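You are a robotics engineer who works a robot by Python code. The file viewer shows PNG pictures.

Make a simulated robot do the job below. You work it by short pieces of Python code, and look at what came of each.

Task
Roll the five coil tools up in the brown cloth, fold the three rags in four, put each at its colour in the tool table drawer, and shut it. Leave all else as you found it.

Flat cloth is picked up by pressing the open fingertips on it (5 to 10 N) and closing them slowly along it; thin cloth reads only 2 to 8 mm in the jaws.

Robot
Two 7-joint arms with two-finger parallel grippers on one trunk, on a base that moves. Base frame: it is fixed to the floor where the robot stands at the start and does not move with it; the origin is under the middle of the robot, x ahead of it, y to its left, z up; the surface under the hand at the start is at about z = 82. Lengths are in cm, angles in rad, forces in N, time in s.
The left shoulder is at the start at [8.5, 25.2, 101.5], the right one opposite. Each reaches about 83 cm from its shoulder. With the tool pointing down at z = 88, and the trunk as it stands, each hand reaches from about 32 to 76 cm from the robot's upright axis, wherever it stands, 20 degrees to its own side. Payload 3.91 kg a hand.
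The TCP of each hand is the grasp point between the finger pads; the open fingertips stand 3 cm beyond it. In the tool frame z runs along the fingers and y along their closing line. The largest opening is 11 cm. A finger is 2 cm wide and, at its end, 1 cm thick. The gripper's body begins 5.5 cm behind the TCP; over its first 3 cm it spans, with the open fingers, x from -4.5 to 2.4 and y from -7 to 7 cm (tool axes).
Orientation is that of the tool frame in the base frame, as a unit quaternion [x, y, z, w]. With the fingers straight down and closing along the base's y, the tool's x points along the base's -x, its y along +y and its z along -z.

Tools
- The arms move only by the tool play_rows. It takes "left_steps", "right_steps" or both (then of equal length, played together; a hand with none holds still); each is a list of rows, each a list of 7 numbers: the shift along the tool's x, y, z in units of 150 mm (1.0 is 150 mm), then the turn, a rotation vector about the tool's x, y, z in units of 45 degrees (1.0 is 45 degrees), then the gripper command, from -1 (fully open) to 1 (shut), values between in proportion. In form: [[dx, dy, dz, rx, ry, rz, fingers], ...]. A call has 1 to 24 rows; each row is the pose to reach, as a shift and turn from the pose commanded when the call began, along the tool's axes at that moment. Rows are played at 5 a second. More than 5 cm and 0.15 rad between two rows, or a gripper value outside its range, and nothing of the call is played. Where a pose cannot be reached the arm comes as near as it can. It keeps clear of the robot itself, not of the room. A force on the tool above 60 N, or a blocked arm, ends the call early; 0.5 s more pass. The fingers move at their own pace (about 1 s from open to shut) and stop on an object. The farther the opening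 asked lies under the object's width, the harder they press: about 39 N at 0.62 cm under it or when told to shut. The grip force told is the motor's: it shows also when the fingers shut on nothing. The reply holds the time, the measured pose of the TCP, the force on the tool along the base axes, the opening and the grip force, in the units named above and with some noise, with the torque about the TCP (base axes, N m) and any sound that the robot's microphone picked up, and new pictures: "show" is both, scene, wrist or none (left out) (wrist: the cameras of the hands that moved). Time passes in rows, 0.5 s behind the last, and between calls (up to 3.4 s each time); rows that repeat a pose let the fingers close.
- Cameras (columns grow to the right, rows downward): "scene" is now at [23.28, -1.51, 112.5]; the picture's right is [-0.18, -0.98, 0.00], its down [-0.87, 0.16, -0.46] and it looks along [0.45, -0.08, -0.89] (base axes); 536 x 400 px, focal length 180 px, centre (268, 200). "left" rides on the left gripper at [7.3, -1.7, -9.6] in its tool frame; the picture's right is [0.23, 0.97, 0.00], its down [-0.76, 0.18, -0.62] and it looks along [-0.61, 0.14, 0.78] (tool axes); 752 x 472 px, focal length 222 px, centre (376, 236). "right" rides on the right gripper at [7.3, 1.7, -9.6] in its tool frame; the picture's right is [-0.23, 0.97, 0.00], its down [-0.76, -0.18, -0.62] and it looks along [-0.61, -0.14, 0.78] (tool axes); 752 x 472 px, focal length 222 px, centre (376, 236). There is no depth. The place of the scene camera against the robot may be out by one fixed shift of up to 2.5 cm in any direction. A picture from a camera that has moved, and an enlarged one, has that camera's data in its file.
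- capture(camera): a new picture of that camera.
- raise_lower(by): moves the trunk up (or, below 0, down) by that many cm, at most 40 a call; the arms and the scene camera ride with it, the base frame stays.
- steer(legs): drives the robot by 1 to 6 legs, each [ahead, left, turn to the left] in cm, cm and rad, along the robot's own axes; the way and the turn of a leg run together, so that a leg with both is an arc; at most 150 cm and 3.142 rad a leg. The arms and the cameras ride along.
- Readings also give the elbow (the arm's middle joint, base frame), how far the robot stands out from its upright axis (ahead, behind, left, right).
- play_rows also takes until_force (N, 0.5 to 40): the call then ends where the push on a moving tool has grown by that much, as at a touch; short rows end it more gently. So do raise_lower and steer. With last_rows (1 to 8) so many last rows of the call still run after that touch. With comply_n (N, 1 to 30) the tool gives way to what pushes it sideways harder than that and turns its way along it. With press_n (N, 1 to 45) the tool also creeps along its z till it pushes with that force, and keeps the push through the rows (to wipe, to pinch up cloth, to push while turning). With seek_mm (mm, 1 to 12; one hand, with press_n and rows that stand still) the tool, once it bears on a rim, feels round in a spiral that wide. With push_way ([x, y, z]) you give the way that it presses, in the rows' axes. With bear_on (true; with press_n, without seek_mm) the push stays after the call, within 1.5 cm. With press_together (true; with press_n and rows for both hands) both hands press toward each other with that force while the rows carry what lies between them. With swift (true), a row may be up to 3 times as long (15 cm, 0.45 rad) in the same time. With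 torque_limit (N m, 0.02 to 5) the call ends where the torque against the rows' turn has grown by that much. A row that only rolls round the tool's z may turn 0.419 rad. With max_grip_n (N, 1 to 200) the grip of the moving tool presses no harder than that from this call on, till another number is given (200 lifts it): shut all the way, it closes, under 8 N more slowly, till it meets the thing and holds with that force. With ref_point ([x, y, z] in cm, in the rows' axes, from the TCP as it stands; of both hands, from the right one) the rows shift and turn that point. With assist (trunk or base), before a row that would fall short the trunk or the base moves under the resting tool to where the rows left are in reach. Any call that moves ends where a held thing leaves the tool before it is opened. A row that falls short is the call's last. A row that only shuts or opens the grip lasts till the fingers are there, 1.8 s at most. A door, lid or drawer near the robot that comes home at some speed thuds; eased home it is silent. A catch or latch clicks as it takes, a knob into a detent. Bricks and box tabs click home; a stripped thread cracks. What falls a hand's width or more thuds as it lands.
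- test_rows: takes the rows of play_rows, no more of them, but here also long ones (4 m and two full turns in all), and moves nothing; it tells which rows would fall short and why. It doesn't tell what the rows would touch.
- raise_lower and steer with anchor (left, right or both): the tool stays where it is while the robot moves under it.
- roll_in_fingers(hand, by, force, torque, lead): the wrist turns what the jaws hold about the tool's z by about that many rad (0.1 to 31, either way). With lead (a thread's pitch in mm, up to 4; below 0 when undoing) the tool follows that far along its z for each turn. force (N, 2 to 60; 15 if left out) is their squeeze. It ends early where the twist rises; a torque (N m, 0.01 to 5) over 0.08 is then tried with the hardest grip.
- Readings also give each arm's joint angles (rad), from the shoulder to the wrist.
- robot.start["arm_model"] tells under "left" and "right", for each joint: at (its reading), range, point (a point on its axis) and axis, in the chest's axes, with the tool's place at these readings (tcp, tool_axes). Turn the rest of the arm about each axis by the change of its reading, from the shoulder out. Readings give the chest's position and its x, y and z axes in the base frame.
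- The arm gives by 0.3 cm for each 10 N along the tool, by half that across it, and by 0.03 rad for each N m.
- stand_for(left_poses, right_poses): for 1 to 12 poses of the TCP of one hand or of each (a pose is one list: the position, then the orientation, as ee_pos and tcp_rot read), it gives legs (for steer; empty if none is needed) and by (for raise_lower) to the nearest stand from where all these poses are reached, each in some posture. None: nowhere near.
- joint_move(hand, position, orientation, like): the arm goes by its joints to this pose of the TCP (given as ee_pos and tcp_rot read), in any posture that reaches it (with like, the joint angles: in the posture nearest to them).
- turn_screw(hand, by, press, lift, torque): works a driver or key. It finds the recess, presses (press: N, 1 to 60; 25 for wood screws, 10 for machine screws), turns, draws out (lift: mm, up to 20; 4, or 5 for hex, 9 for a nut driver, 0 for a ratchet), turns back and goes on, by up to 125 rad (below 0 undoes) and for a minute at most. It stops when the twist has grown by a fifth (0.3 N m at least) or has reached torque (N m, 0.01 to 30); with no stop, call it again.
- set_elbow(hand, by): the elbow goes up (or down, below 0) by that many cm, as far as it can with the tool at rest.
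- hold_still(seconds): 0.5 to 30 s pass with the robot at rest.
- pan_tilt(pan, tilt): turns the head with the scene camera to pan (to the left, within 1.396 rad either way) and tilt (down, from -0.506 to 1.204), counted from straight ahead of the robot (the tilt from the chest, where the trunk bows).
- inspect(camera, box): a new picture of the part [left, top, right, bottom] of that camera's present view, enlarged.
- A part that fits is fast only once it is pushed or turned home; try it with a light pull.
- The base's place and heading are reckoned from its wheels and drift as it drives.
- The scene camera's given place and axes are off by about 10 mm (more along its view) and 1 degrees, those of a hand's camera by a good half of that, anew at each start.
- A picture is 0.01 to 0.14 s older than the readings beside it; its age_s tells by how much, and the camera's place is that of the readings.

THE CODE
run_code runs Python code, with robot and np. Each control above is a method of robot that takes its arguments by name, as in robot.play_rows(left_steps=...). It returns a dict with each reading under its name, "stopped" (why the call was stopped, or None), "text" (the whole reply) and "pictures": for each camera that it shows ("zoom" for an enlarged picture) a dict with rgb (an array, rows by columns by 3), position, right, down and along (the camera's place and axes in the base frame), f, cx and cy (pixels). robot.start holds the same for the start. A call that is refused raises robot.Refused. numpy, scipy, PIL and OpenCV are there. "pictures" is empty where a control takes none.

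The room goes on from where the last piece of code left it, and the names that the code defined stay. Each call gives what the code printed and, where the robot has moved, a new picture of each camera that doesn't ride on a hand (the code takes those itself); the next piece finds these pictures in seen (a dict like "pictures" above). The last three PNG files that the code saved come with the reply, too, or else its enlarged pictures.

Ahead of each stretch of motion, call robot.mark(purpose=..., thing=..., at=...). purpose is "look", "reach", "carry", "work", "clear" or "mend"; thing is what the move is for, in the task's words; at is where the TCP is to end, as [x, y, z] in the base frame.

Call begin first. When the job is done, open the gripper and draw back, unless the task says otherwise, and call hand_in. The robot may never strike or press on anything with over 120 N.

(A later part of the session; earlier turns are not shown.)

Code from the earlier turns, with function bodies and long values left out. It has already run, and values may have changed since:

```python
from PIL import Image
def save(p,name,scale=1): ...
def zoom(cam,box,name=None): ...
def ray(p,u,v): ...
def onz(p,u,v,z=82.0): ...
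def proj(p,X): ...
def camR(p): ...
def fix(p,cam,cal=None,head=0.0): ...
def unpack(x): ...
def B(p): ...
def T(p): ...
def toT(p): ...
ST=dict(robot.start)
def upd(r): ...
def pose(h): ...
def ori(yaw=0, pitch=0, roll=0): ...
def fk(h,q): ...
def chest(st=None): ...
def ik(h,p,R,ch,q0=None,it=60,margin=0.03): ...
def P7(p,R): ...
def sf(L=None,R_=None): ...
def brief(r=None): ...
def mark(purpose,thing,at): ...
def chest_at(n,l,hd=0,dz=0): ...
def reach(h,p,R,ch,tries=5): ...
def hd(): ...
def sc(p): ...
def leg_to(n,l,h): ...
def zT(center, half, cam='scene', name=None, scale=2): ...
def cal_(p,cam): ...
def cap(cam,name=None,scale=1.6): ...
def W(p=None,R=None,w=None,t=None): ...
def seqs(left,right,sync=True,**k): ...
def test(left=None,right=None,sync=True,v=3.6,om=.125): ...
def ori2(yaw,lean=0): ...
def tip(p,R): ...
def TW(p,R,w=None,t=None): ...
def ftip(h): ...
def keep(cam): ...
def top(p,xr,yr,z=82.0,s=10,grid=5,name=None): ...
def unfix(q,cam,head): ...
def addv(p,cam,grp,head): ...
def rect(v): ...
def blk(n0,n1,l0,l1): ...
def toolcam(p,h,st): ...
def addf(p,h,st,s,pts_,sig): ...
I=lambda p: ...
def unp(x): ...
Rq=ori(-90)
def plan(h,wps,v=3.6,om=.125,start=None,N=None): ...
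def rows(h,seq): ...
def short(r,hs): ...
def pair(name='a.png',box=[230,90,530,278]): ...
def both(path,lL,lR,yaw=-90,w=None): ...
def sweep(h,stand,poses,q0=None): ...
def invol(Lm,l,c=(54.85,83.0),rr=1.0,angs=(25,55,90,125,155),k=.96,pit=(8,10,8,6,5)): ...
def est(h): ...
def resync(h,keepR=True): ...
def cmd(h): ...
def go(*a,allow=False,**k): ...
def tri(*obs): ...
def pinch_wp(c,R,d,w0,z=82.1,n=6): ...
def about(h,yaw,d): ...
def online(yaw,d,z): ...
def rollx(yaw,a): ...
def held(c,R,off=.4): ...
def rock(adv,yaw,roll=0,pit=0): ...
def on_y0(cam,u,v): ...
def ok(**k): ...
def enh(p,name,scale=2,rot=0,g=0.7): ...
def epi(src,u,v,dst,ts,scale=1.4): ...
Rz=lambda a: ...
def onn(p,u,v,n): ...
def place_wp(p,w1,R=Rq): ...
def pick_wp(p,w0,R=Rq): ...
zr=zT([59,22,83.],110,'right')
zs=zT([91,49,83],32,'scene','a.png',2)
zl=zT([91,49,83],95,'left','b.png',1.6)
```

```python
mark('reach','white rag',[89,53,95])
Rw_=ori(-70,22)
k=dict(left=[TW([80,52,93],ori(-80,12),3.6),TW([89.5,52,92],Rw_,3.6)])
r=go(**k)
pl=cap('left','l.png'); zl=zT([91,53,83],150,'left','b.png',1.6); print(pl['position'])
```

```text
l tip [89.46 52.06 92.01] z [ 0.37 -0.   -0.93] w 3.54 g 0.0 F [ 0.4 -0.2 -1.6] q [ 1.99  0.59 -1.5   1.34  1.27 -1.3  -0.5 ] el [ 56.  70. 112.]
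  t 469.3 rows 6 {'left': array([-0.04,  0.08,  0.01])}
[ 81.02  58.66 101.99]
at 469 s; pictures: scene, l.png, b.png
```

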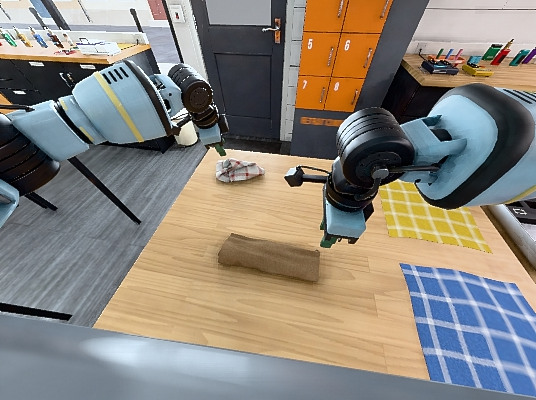

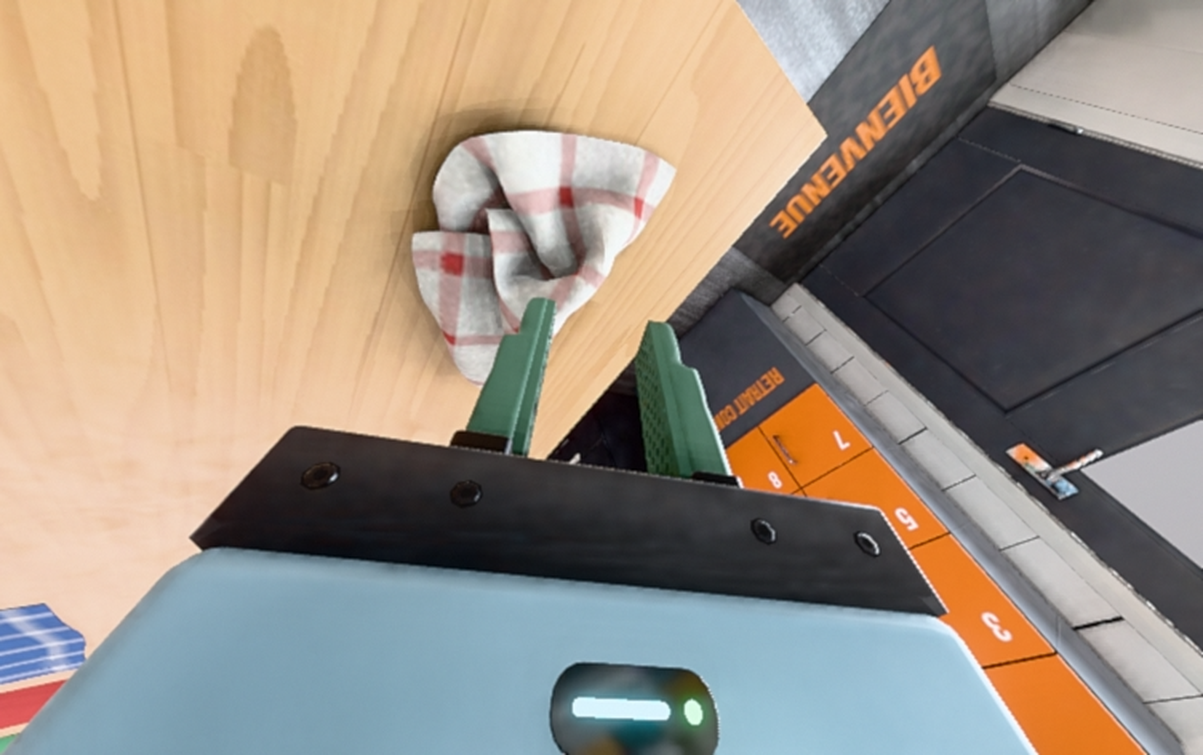

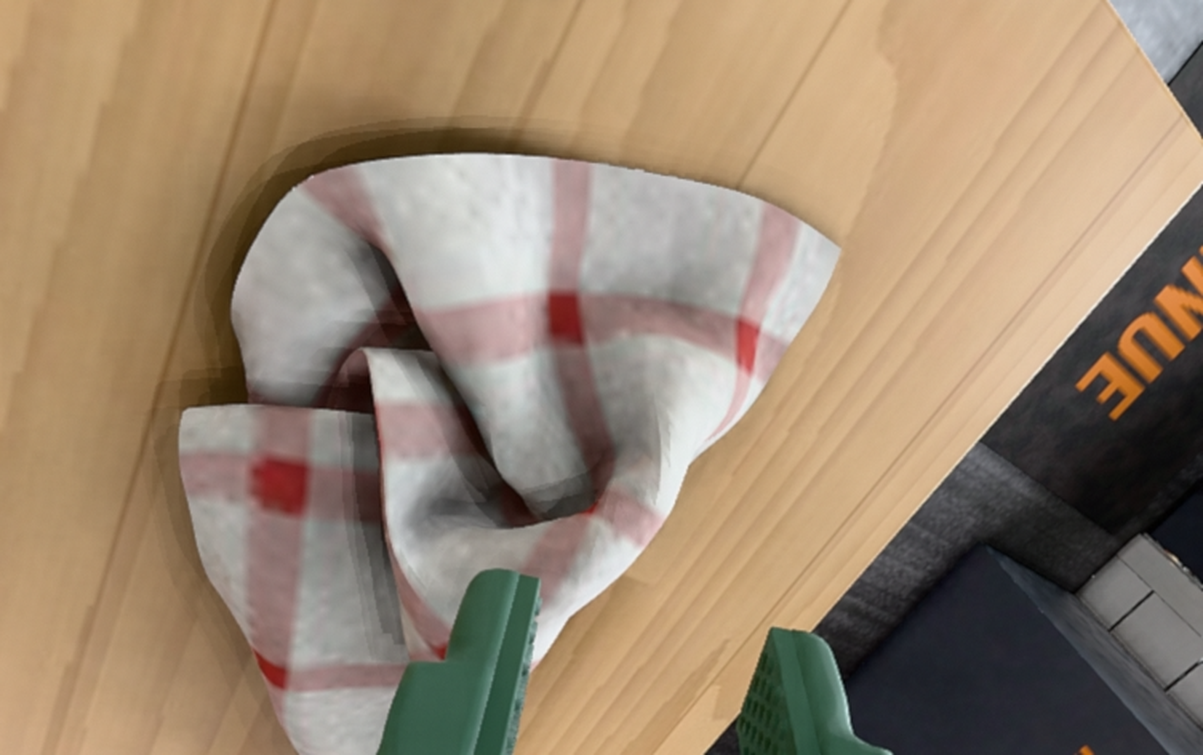

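```python
top(zl,(80,100),(42,62),z=82.6,s=40,grid=2,name='c.png');
z1=zT([85.5,50,83],55,'left'); enh(z1,'a.png',1.4,g=.8); z2=zT([86,50,83],16,'scene'); enh(z2,'b.png',1.8,g=.7)
```

```text
at 469 s; pictures: c.png, a.png, b.png
```

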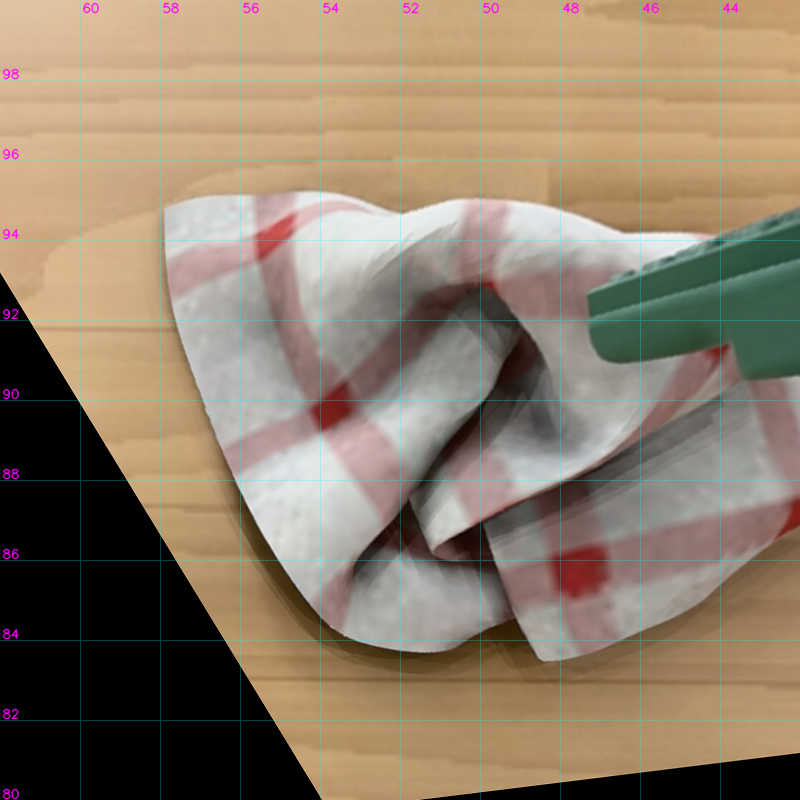

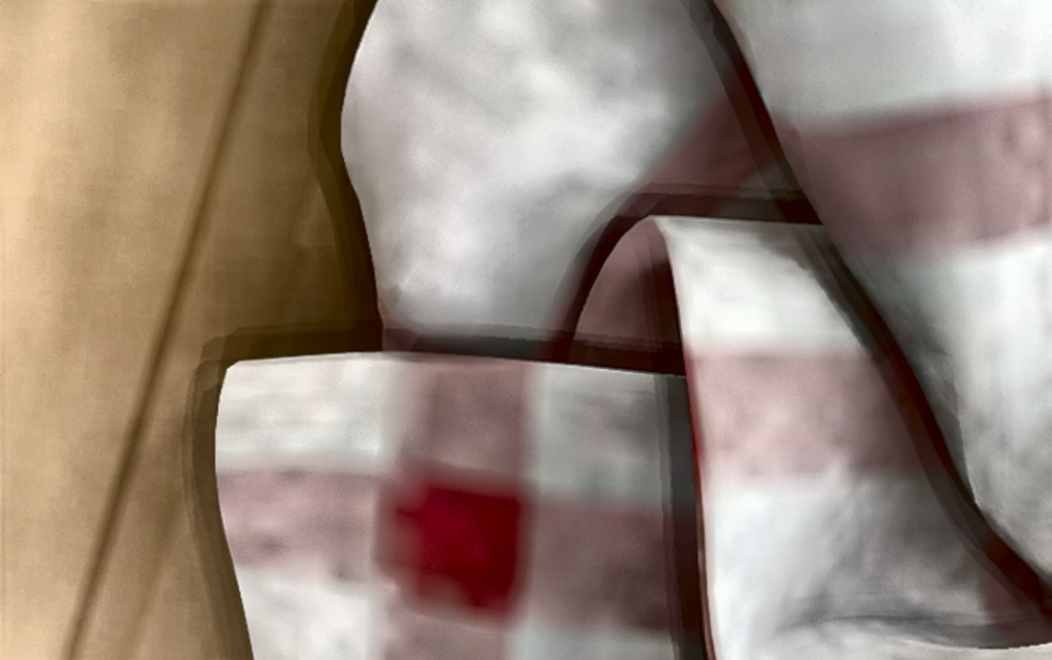

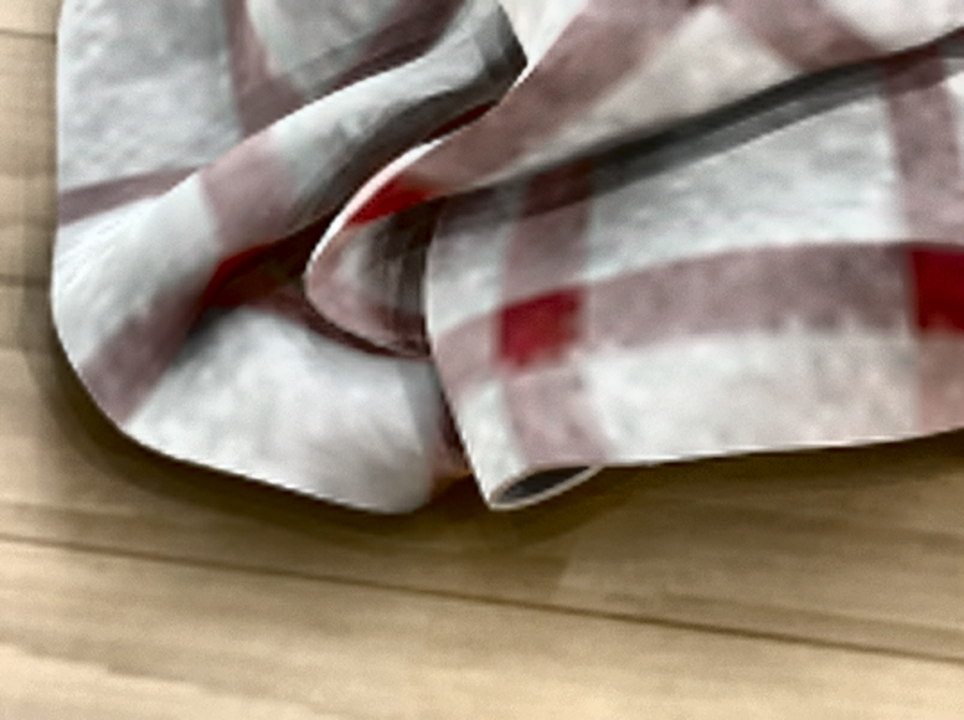

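```python
print(tri((zl,839/1.6,248/1.6),(zs,207/2,279/2)))
Rp=ori(-180,18)
test(left=[TW([92,55.5,89],ori(-130,20),3.4),TW([93.6,56.4,84.5],Rp,3.4),TW([93.6,56.4,82.3],Rp,3.4)])
print(sweep('left',(21.9,26.2,3.2,0),[(tip([93.6,56.4,82.3],Rp),Rp)]), ik('left',tip([93.6,56.4,82.3],Rp),Rp,chest(),np.array(ST['left_joint angles'])+[0,0,0,0,0,0,1.8])[0])
```

```text
(array([94.77, 57.91, 82.42]), np.float64(0.07088493437215027))
18 rows: every row is in reach
0.0(108) [ 1.46 -0.07  0.21  0.88 -0.17 -1.54  2.97]
at 469 s; pictures: scene
```

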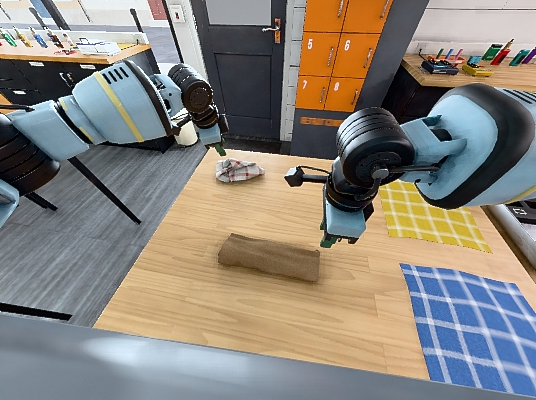

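```python
mark('reach','white rag',[92.7,56.4,85.2])
c=[93.7,56.5]
r=go(left=[TW([92,55.5,89],ori(-130,20),3.3),TW([93.2,56.5,84.6],Rp,3.3),TW(c+[82.9],Rp,3.3,t=2)],quiet=True)
r=go(left=pinch_wp(c,Rp,[0,-.5],3.3,z=82.4),press_n=7)
mark('carry','white rag',[88,52,98])
p0=ftip('left')
r=go(left=[TW(p0+[-.5,0,4],Rp,0),TW([89,53,95],ori(-165,18),0)],v=2.5)
pl=cap('left','l.png'); zs=zT([90,50,87],45,'scene','a.png',2)
```

```text
l tip [93.75 55.77 82.4 ] z [ 0.31 -0.   -0.95] w 0.27 g 28.7 F [-0.6  0.4  7.4] q [ 1.9   0.42 -1.62  0.86  1.41 -1.11 -2.71] el [ 58.  64. 109.]
  t 476.4 rows 11 {'left': array([ 0.04,  0.02, -0.  ])}
l tip [88.96 53.14 94.99] z [ 0.31  0.01 -0.95] w 0.24 g 28.1 F [ 0.2 -0.4 -0.5] q [ 2.09  0.58 -1.58  1.28  1.41 -1.35 -2.21] el [ 56.  69. 115.]
  t 478.1 rows 6 {'left': array([-0.03,  0.12, -0.  ])}
at 478 s; pictures: scene, l.png, a.png
```

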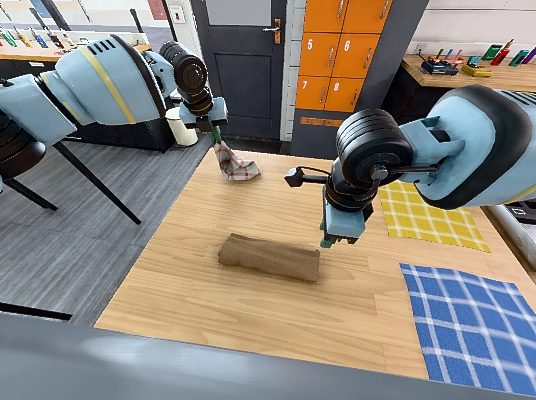

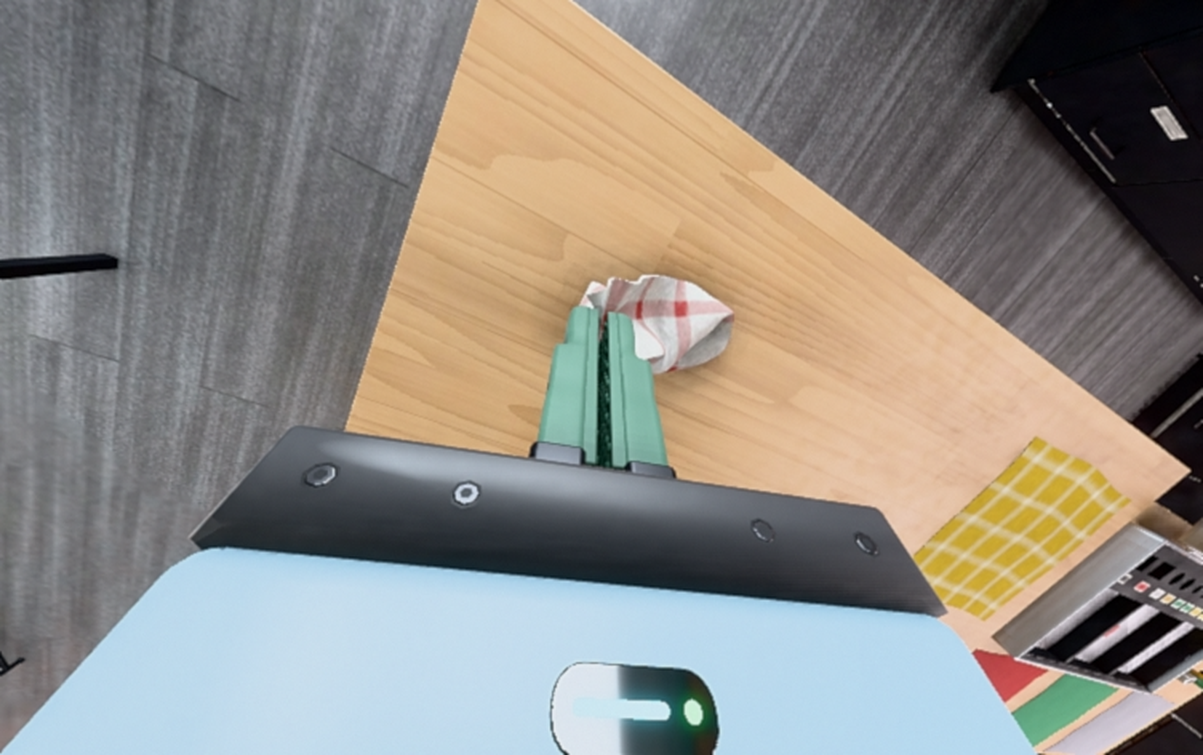

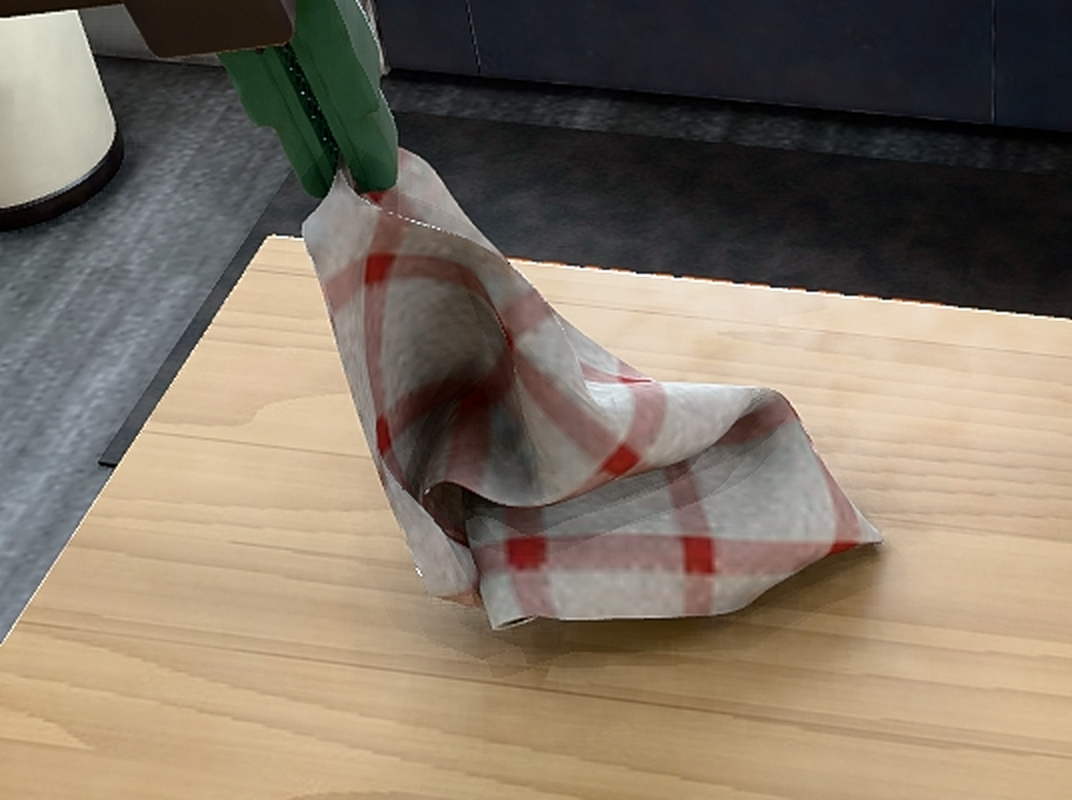

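```python
mark('carry','white rag',[75,33,121])
Lw=[TW([84,46,108],ori(-130,18),0),TW([75,33,118],ori(-90,15),0)]
Rw=[TW([66,12,95],ori(-90,0,35),3.2),TW([73,13,98],ori(-90,0,75),3.2)]
r=go(left=Lw,right=Rw,v=3.0)
robot.hold_still(seconds=1.0)
pr=cap('right','r.png'); zs=zT([75,33,103],95,'scene','a.png',2); zl=zT([75,33,100],110,'left','b.png',1.4)
```

```text
l tip [ 74.94  32.85 118.12] z [ 0.25 -0.   -0.97] w 0.24 g 28.7 F [-1.   0.1 -0.4] q [ 2.5   0.24 -1.4   1.39  1.73 -1.8  -0.44] el [ 57.  58. 128.]
r tip [73.26 13.15 97.96] z [-0.01  0.97 -0.25] w 3.18 g 0.0 F [ 0.1 -0.4  0.4] q [ 1.51  1.08 -1.16  1.76 -0.56  0.91 -1.4 ] el [ 48. -25. 105.]
  t 480.9 rows 12 {'left': array([-0.05, -0.15,  0.12]), 'right': array([ 0.28,  0.15, -0.07])}
at 484 s; pictures: scene, r.png, a.png, b.png
```

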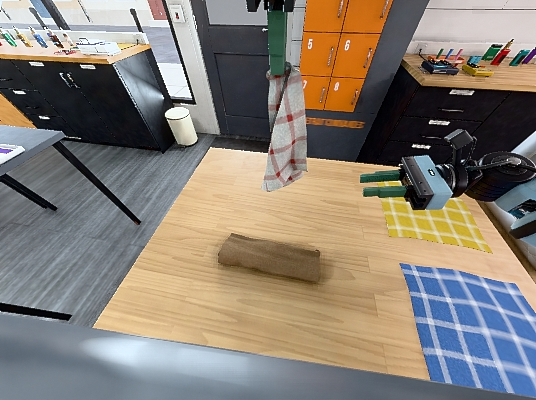

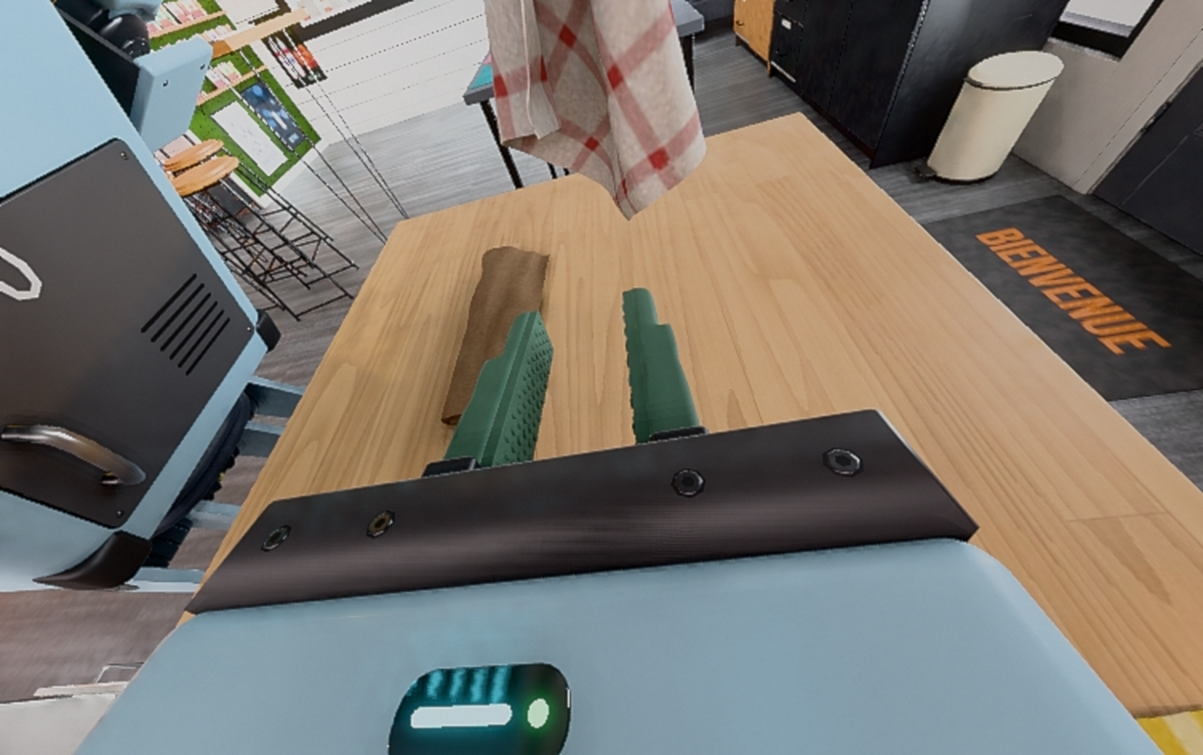

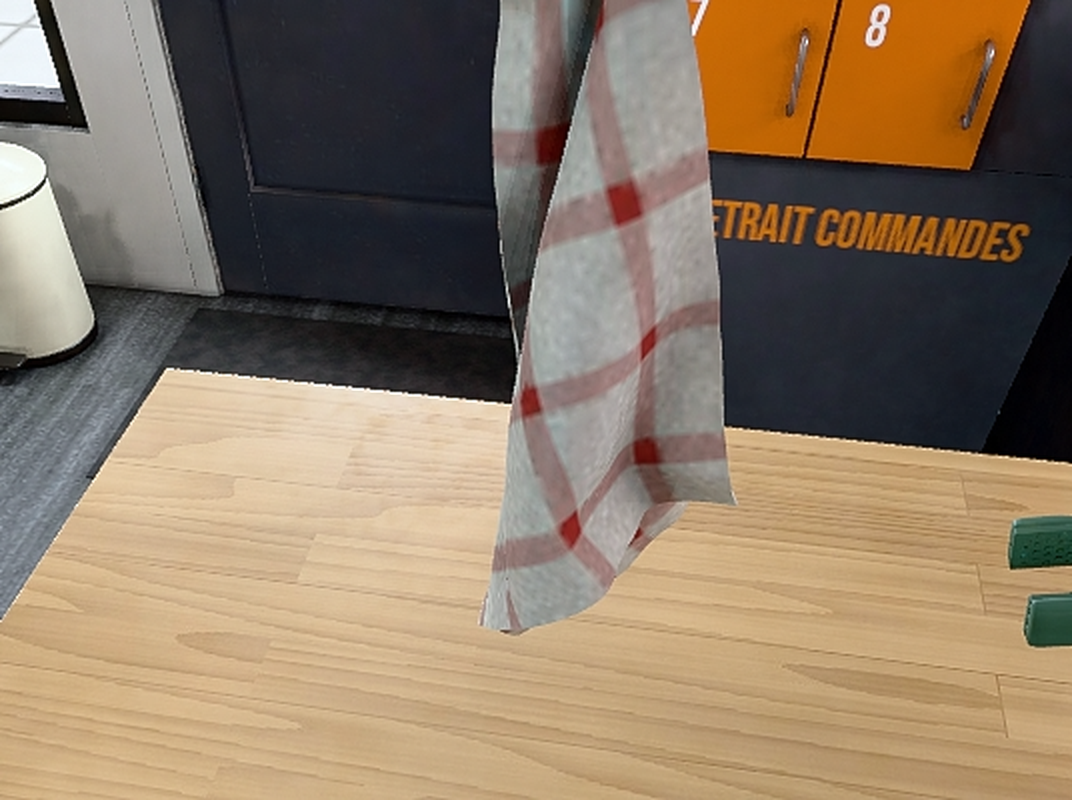

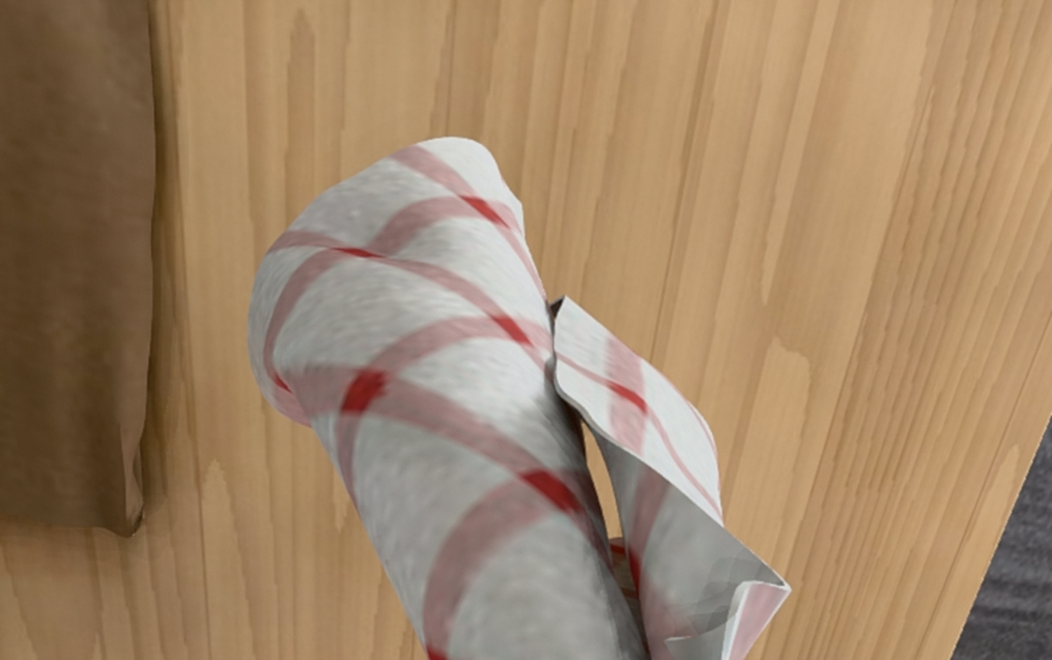

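```python
s1=zoom('scene',[235,55,342,135]); s2=zoom('scene',[235,122,342,202])
Image.fromarray(np.vstack([s1['rgb'],s2['rgb']])).resize((804,1200),Image.LANCZOS).save('a.png')
zr=zoom('right',[265,0,505,150]); save(zr,'b.png',1.6)
zl=zoom('left',[270,140,500,330]); save(zl,'c.png',1.6); print(s1.keys())
```

```text
dict_keys(['position', 'right', 'down', 'along', 'f', 'cx', 'cy', 'age_s', 'rgb'])
at 487 s; pictures: a.png, b.png, c.png
```

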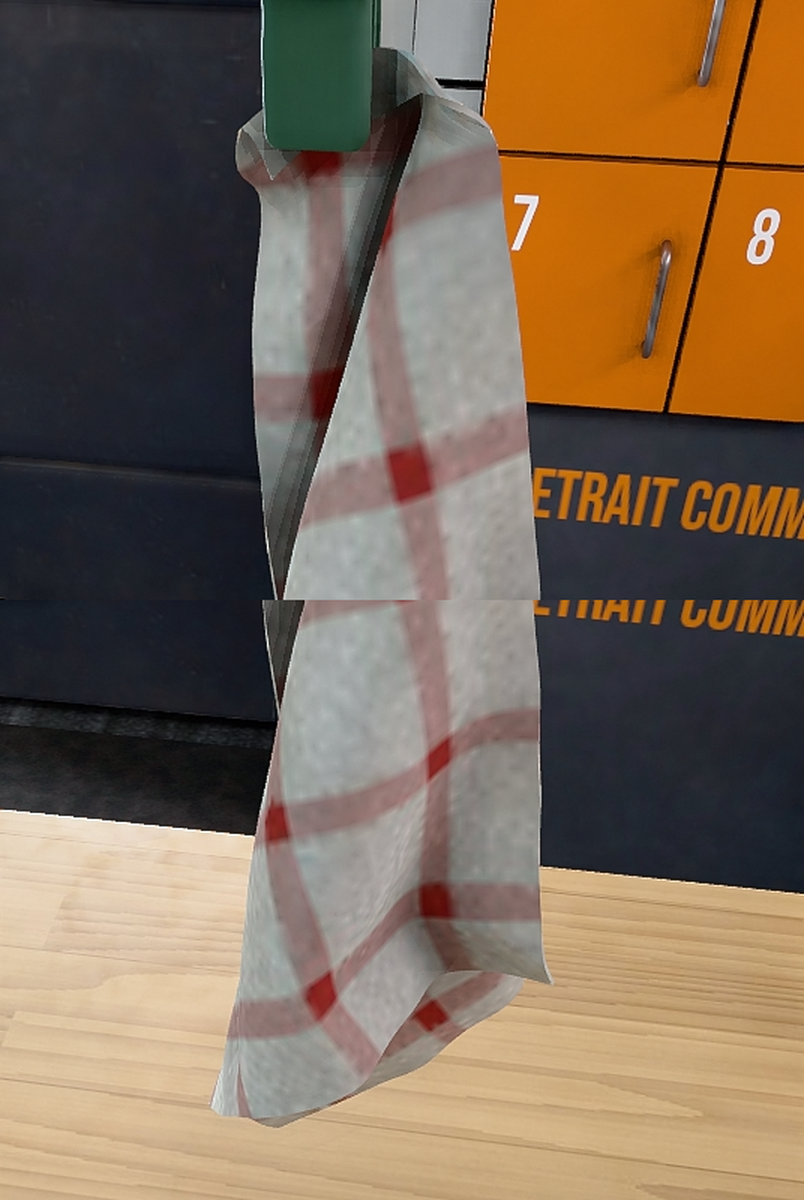

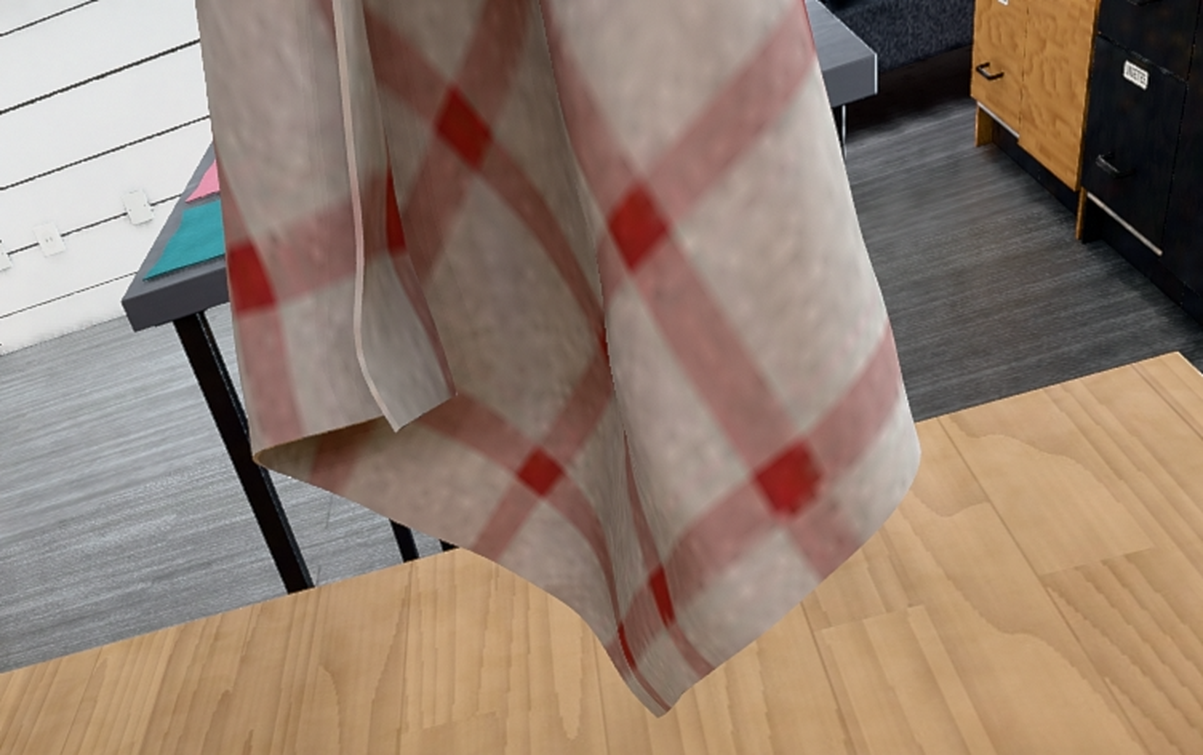

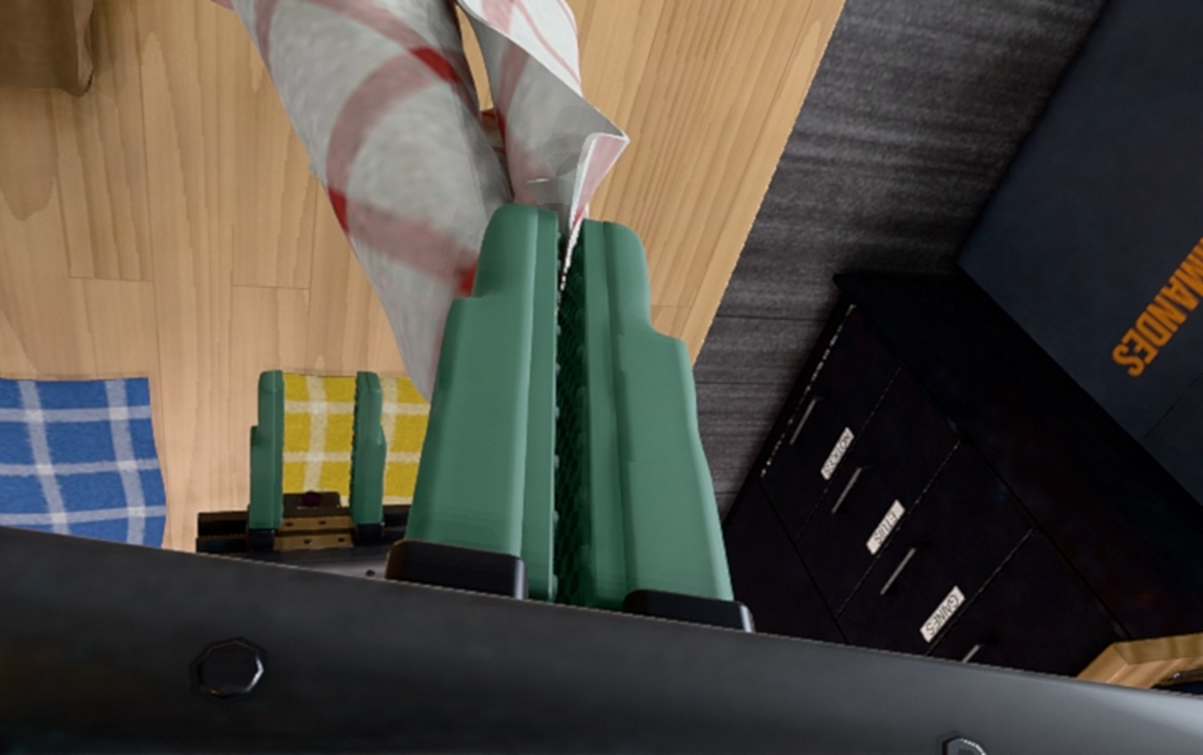

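```python
S2=cal_(s2,'scene'); ZR=cal_(zr,'right')
X,e=tri((S2,551/1.5,383/1.5),(ZR,397/1.6,430/1.6)); print(X,e,np.linalg.norm(X-ftip('left')))
print('low corner',tri((S2,278/1.5,527/1.5),(ZR,663/1.6,715/1.6)))
Rr=ori(-90,0,88)
mark('reach','white rag',X+[0,-1,1.3])
r=go(right=[TW(X+[0,-3.5,1.3],Rr,3.2)],v=2.5)
zr=zT(X,110,'right','b.png',1.4); zs=zT(X,40,'scene','a.png',1.8)
```

```text
[ 72.38  25.62 100.62] 0.028964435398620827 19.104358471395464
low corner (array([76.24, 33.98, 88.77]), np.float64(0.05916420279354614))
r tip [ 72.47  22.16 101.83] z [ 0.    1.   -0.03] w 3.18 g 0.1 F [0.7 0.2 0.1] q [ 1.46  0.91 -1.12  1.83 -0.46  0.69 -1.43] el [ 51. -22. 102.]
  t 487.8 rows 4 {'right': array([ 0.1 ,  0.04, -0.09])}
at 489 s; pictures: scene, b.png, a.png
```

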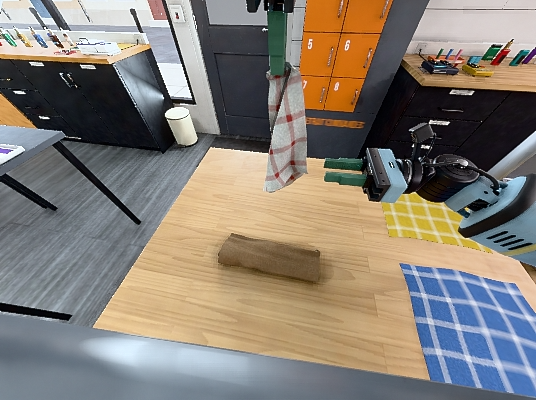

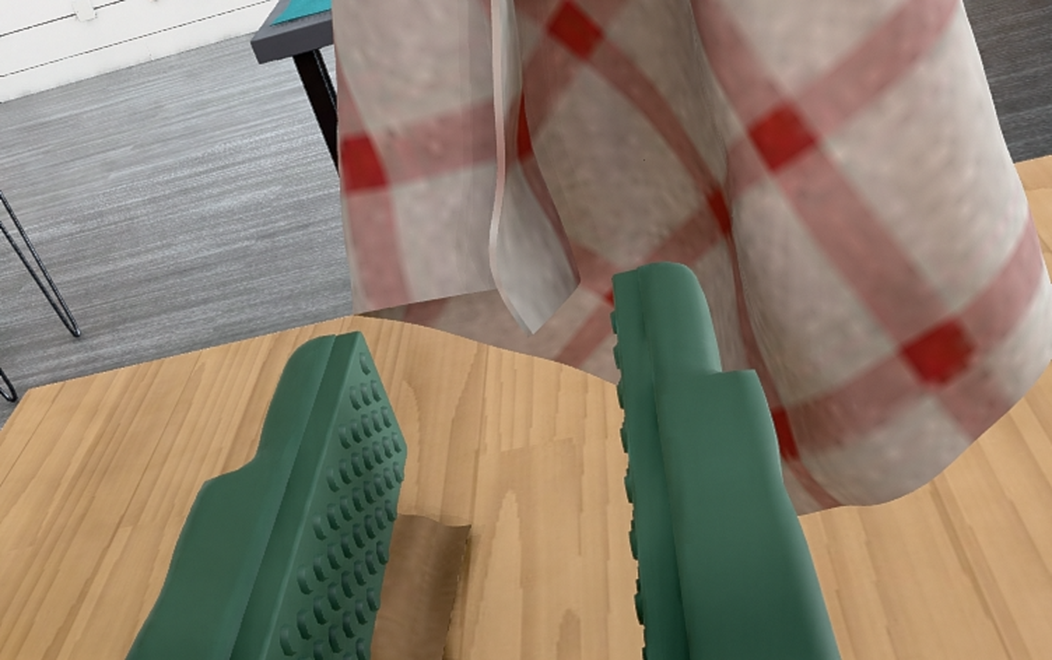

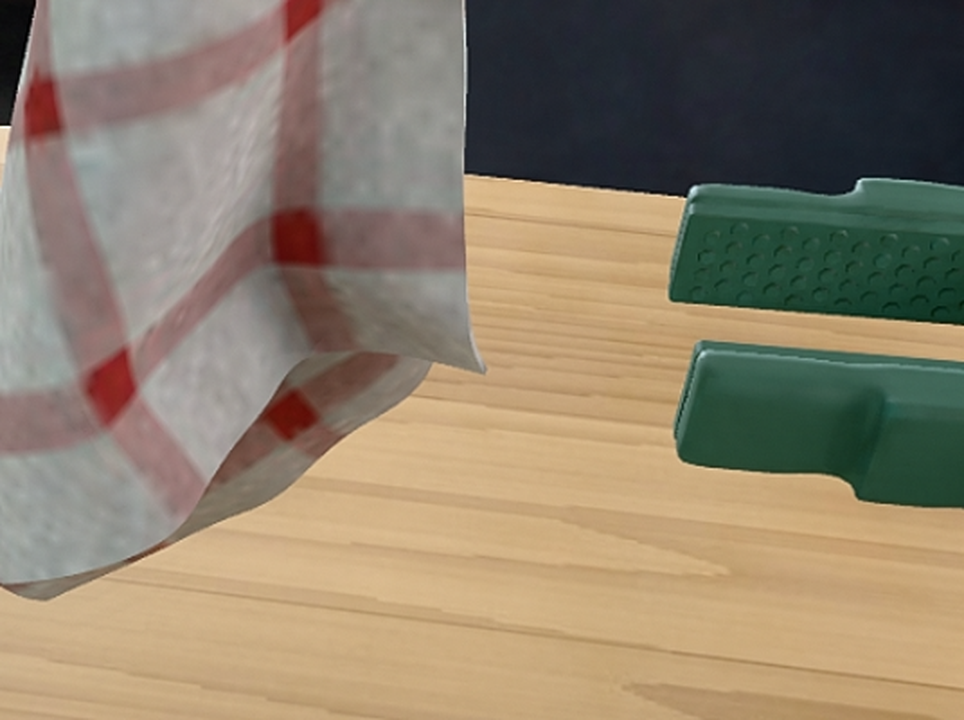

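```python
X,e=tri((zs,485/1.8,372/1.8),(zr,533/1.4,332/1.4)); print(X,e)
g=X+[0,2.0,1.25]
mark('reach','white rag',g-[0,3,0])
r=go(right=[TW(g,Rr,2.8,t=4),TW(g,Rr,0,t=3)],v=2.0,max_grip_n=200)
mark('work','white rag',[73,18,116])
Lw=[TW([74.5,36,115.5],ori(-90,15),0),TW([74,37,113],ori(-90,15),0)]
Rw=[TW([73,22.5,105],ori(-90,7,48),0),TW([74,18.5,113],ori(-90,15),0)]
r=go(left=Lw,right=Rw,om=.12)
zs=zT([74,28,103],105,'scene','a.png',2); pair('b.png')
```

```text
[ 72.41  25.67 100.5 ] 0.09158411489774052
r tip [ 72.42  27.81 101.74] z [-0.    1.   -0.03] w 0.18 g 39.0 F [ 0.2 -0.1  0.3] q [ 1.52  0.78 -1.2   1.82 -0.52  0.58 -1.4 ] el [ 54. -19. 102.]
  t 490.8 rows 7 {'right': array([ 0.03,  0.14, -0.03])}
l tip [ 74.09  36.85 112.79] z [ 0.25 -0.   -0.97] w 0.24 g 29.0 F [ 0.6  0.6 -0.9] q [ 2.4   0.4  -1.42  1.62  1.68 -1.74 -0.39] el [ 56.  64. 125.]
r tip [ 74.47  18.43 112.97] z [ 0.25  0.01 -0.97] w 0.18 g 38.8 F [ 0.  -0.1 -0.1] q [ 2.69  0.47 -1.79  1.68 -1.23  1.51 -0.36] el [ 56. -10. 132.]
  t 494.1 rows 13 {'left': array([ 0.11, -0.14, -0.21]), 'right': array([ 0.5 , -0.09, -0.03])}
at 495 s; pictures: scene, a.png, b.png
```

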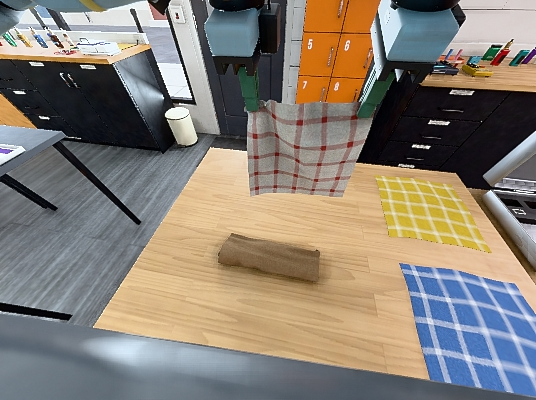

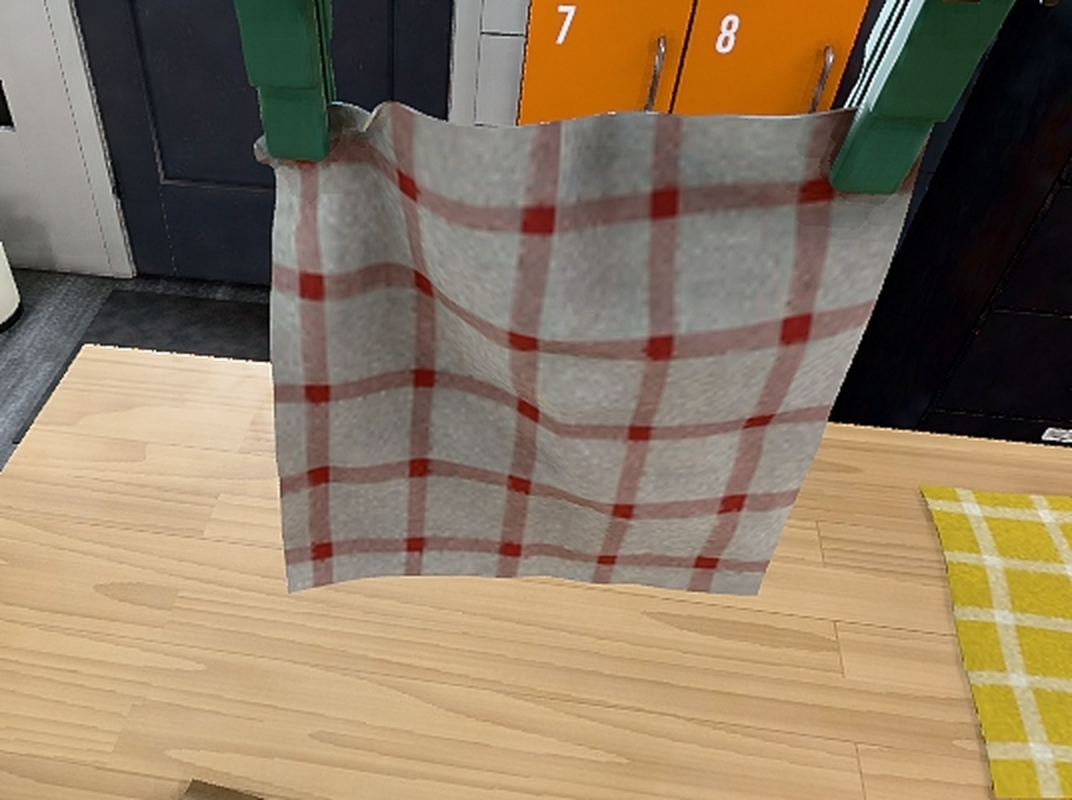

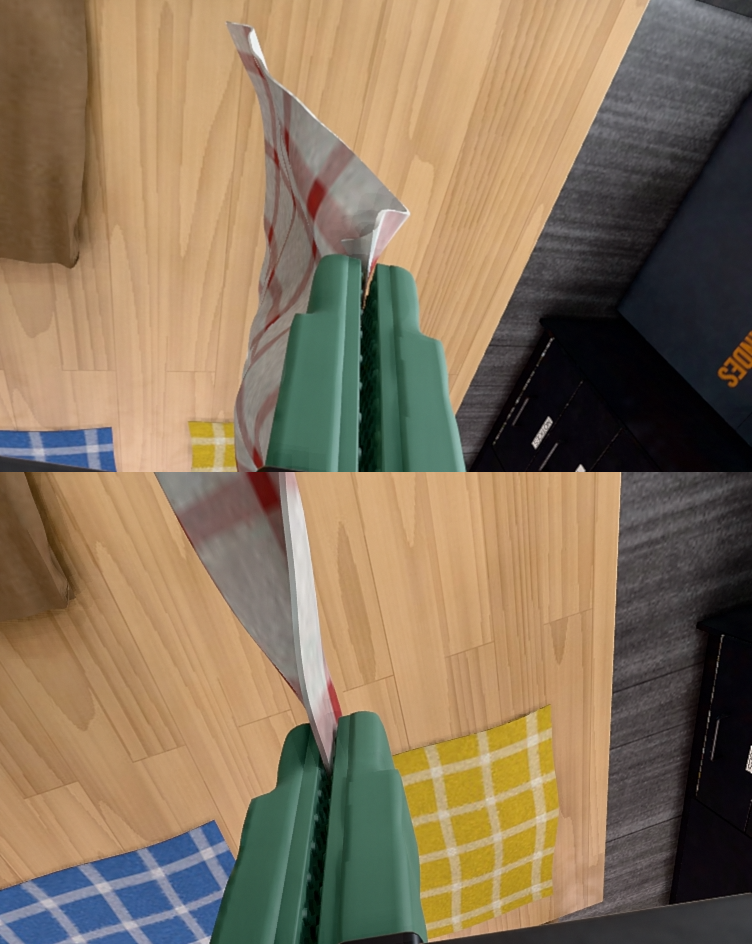

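```python
zs=zT([74,28,103],105,'scene'); zl=zT([74,39,100],150,'left','b.png',1.6); save(zs,'a.png',2)
z3=zT([74,37,113],22,'scene','c.png',1.8)
```

```text
at 495 s; pictures: b.png, a.png, c.png
```

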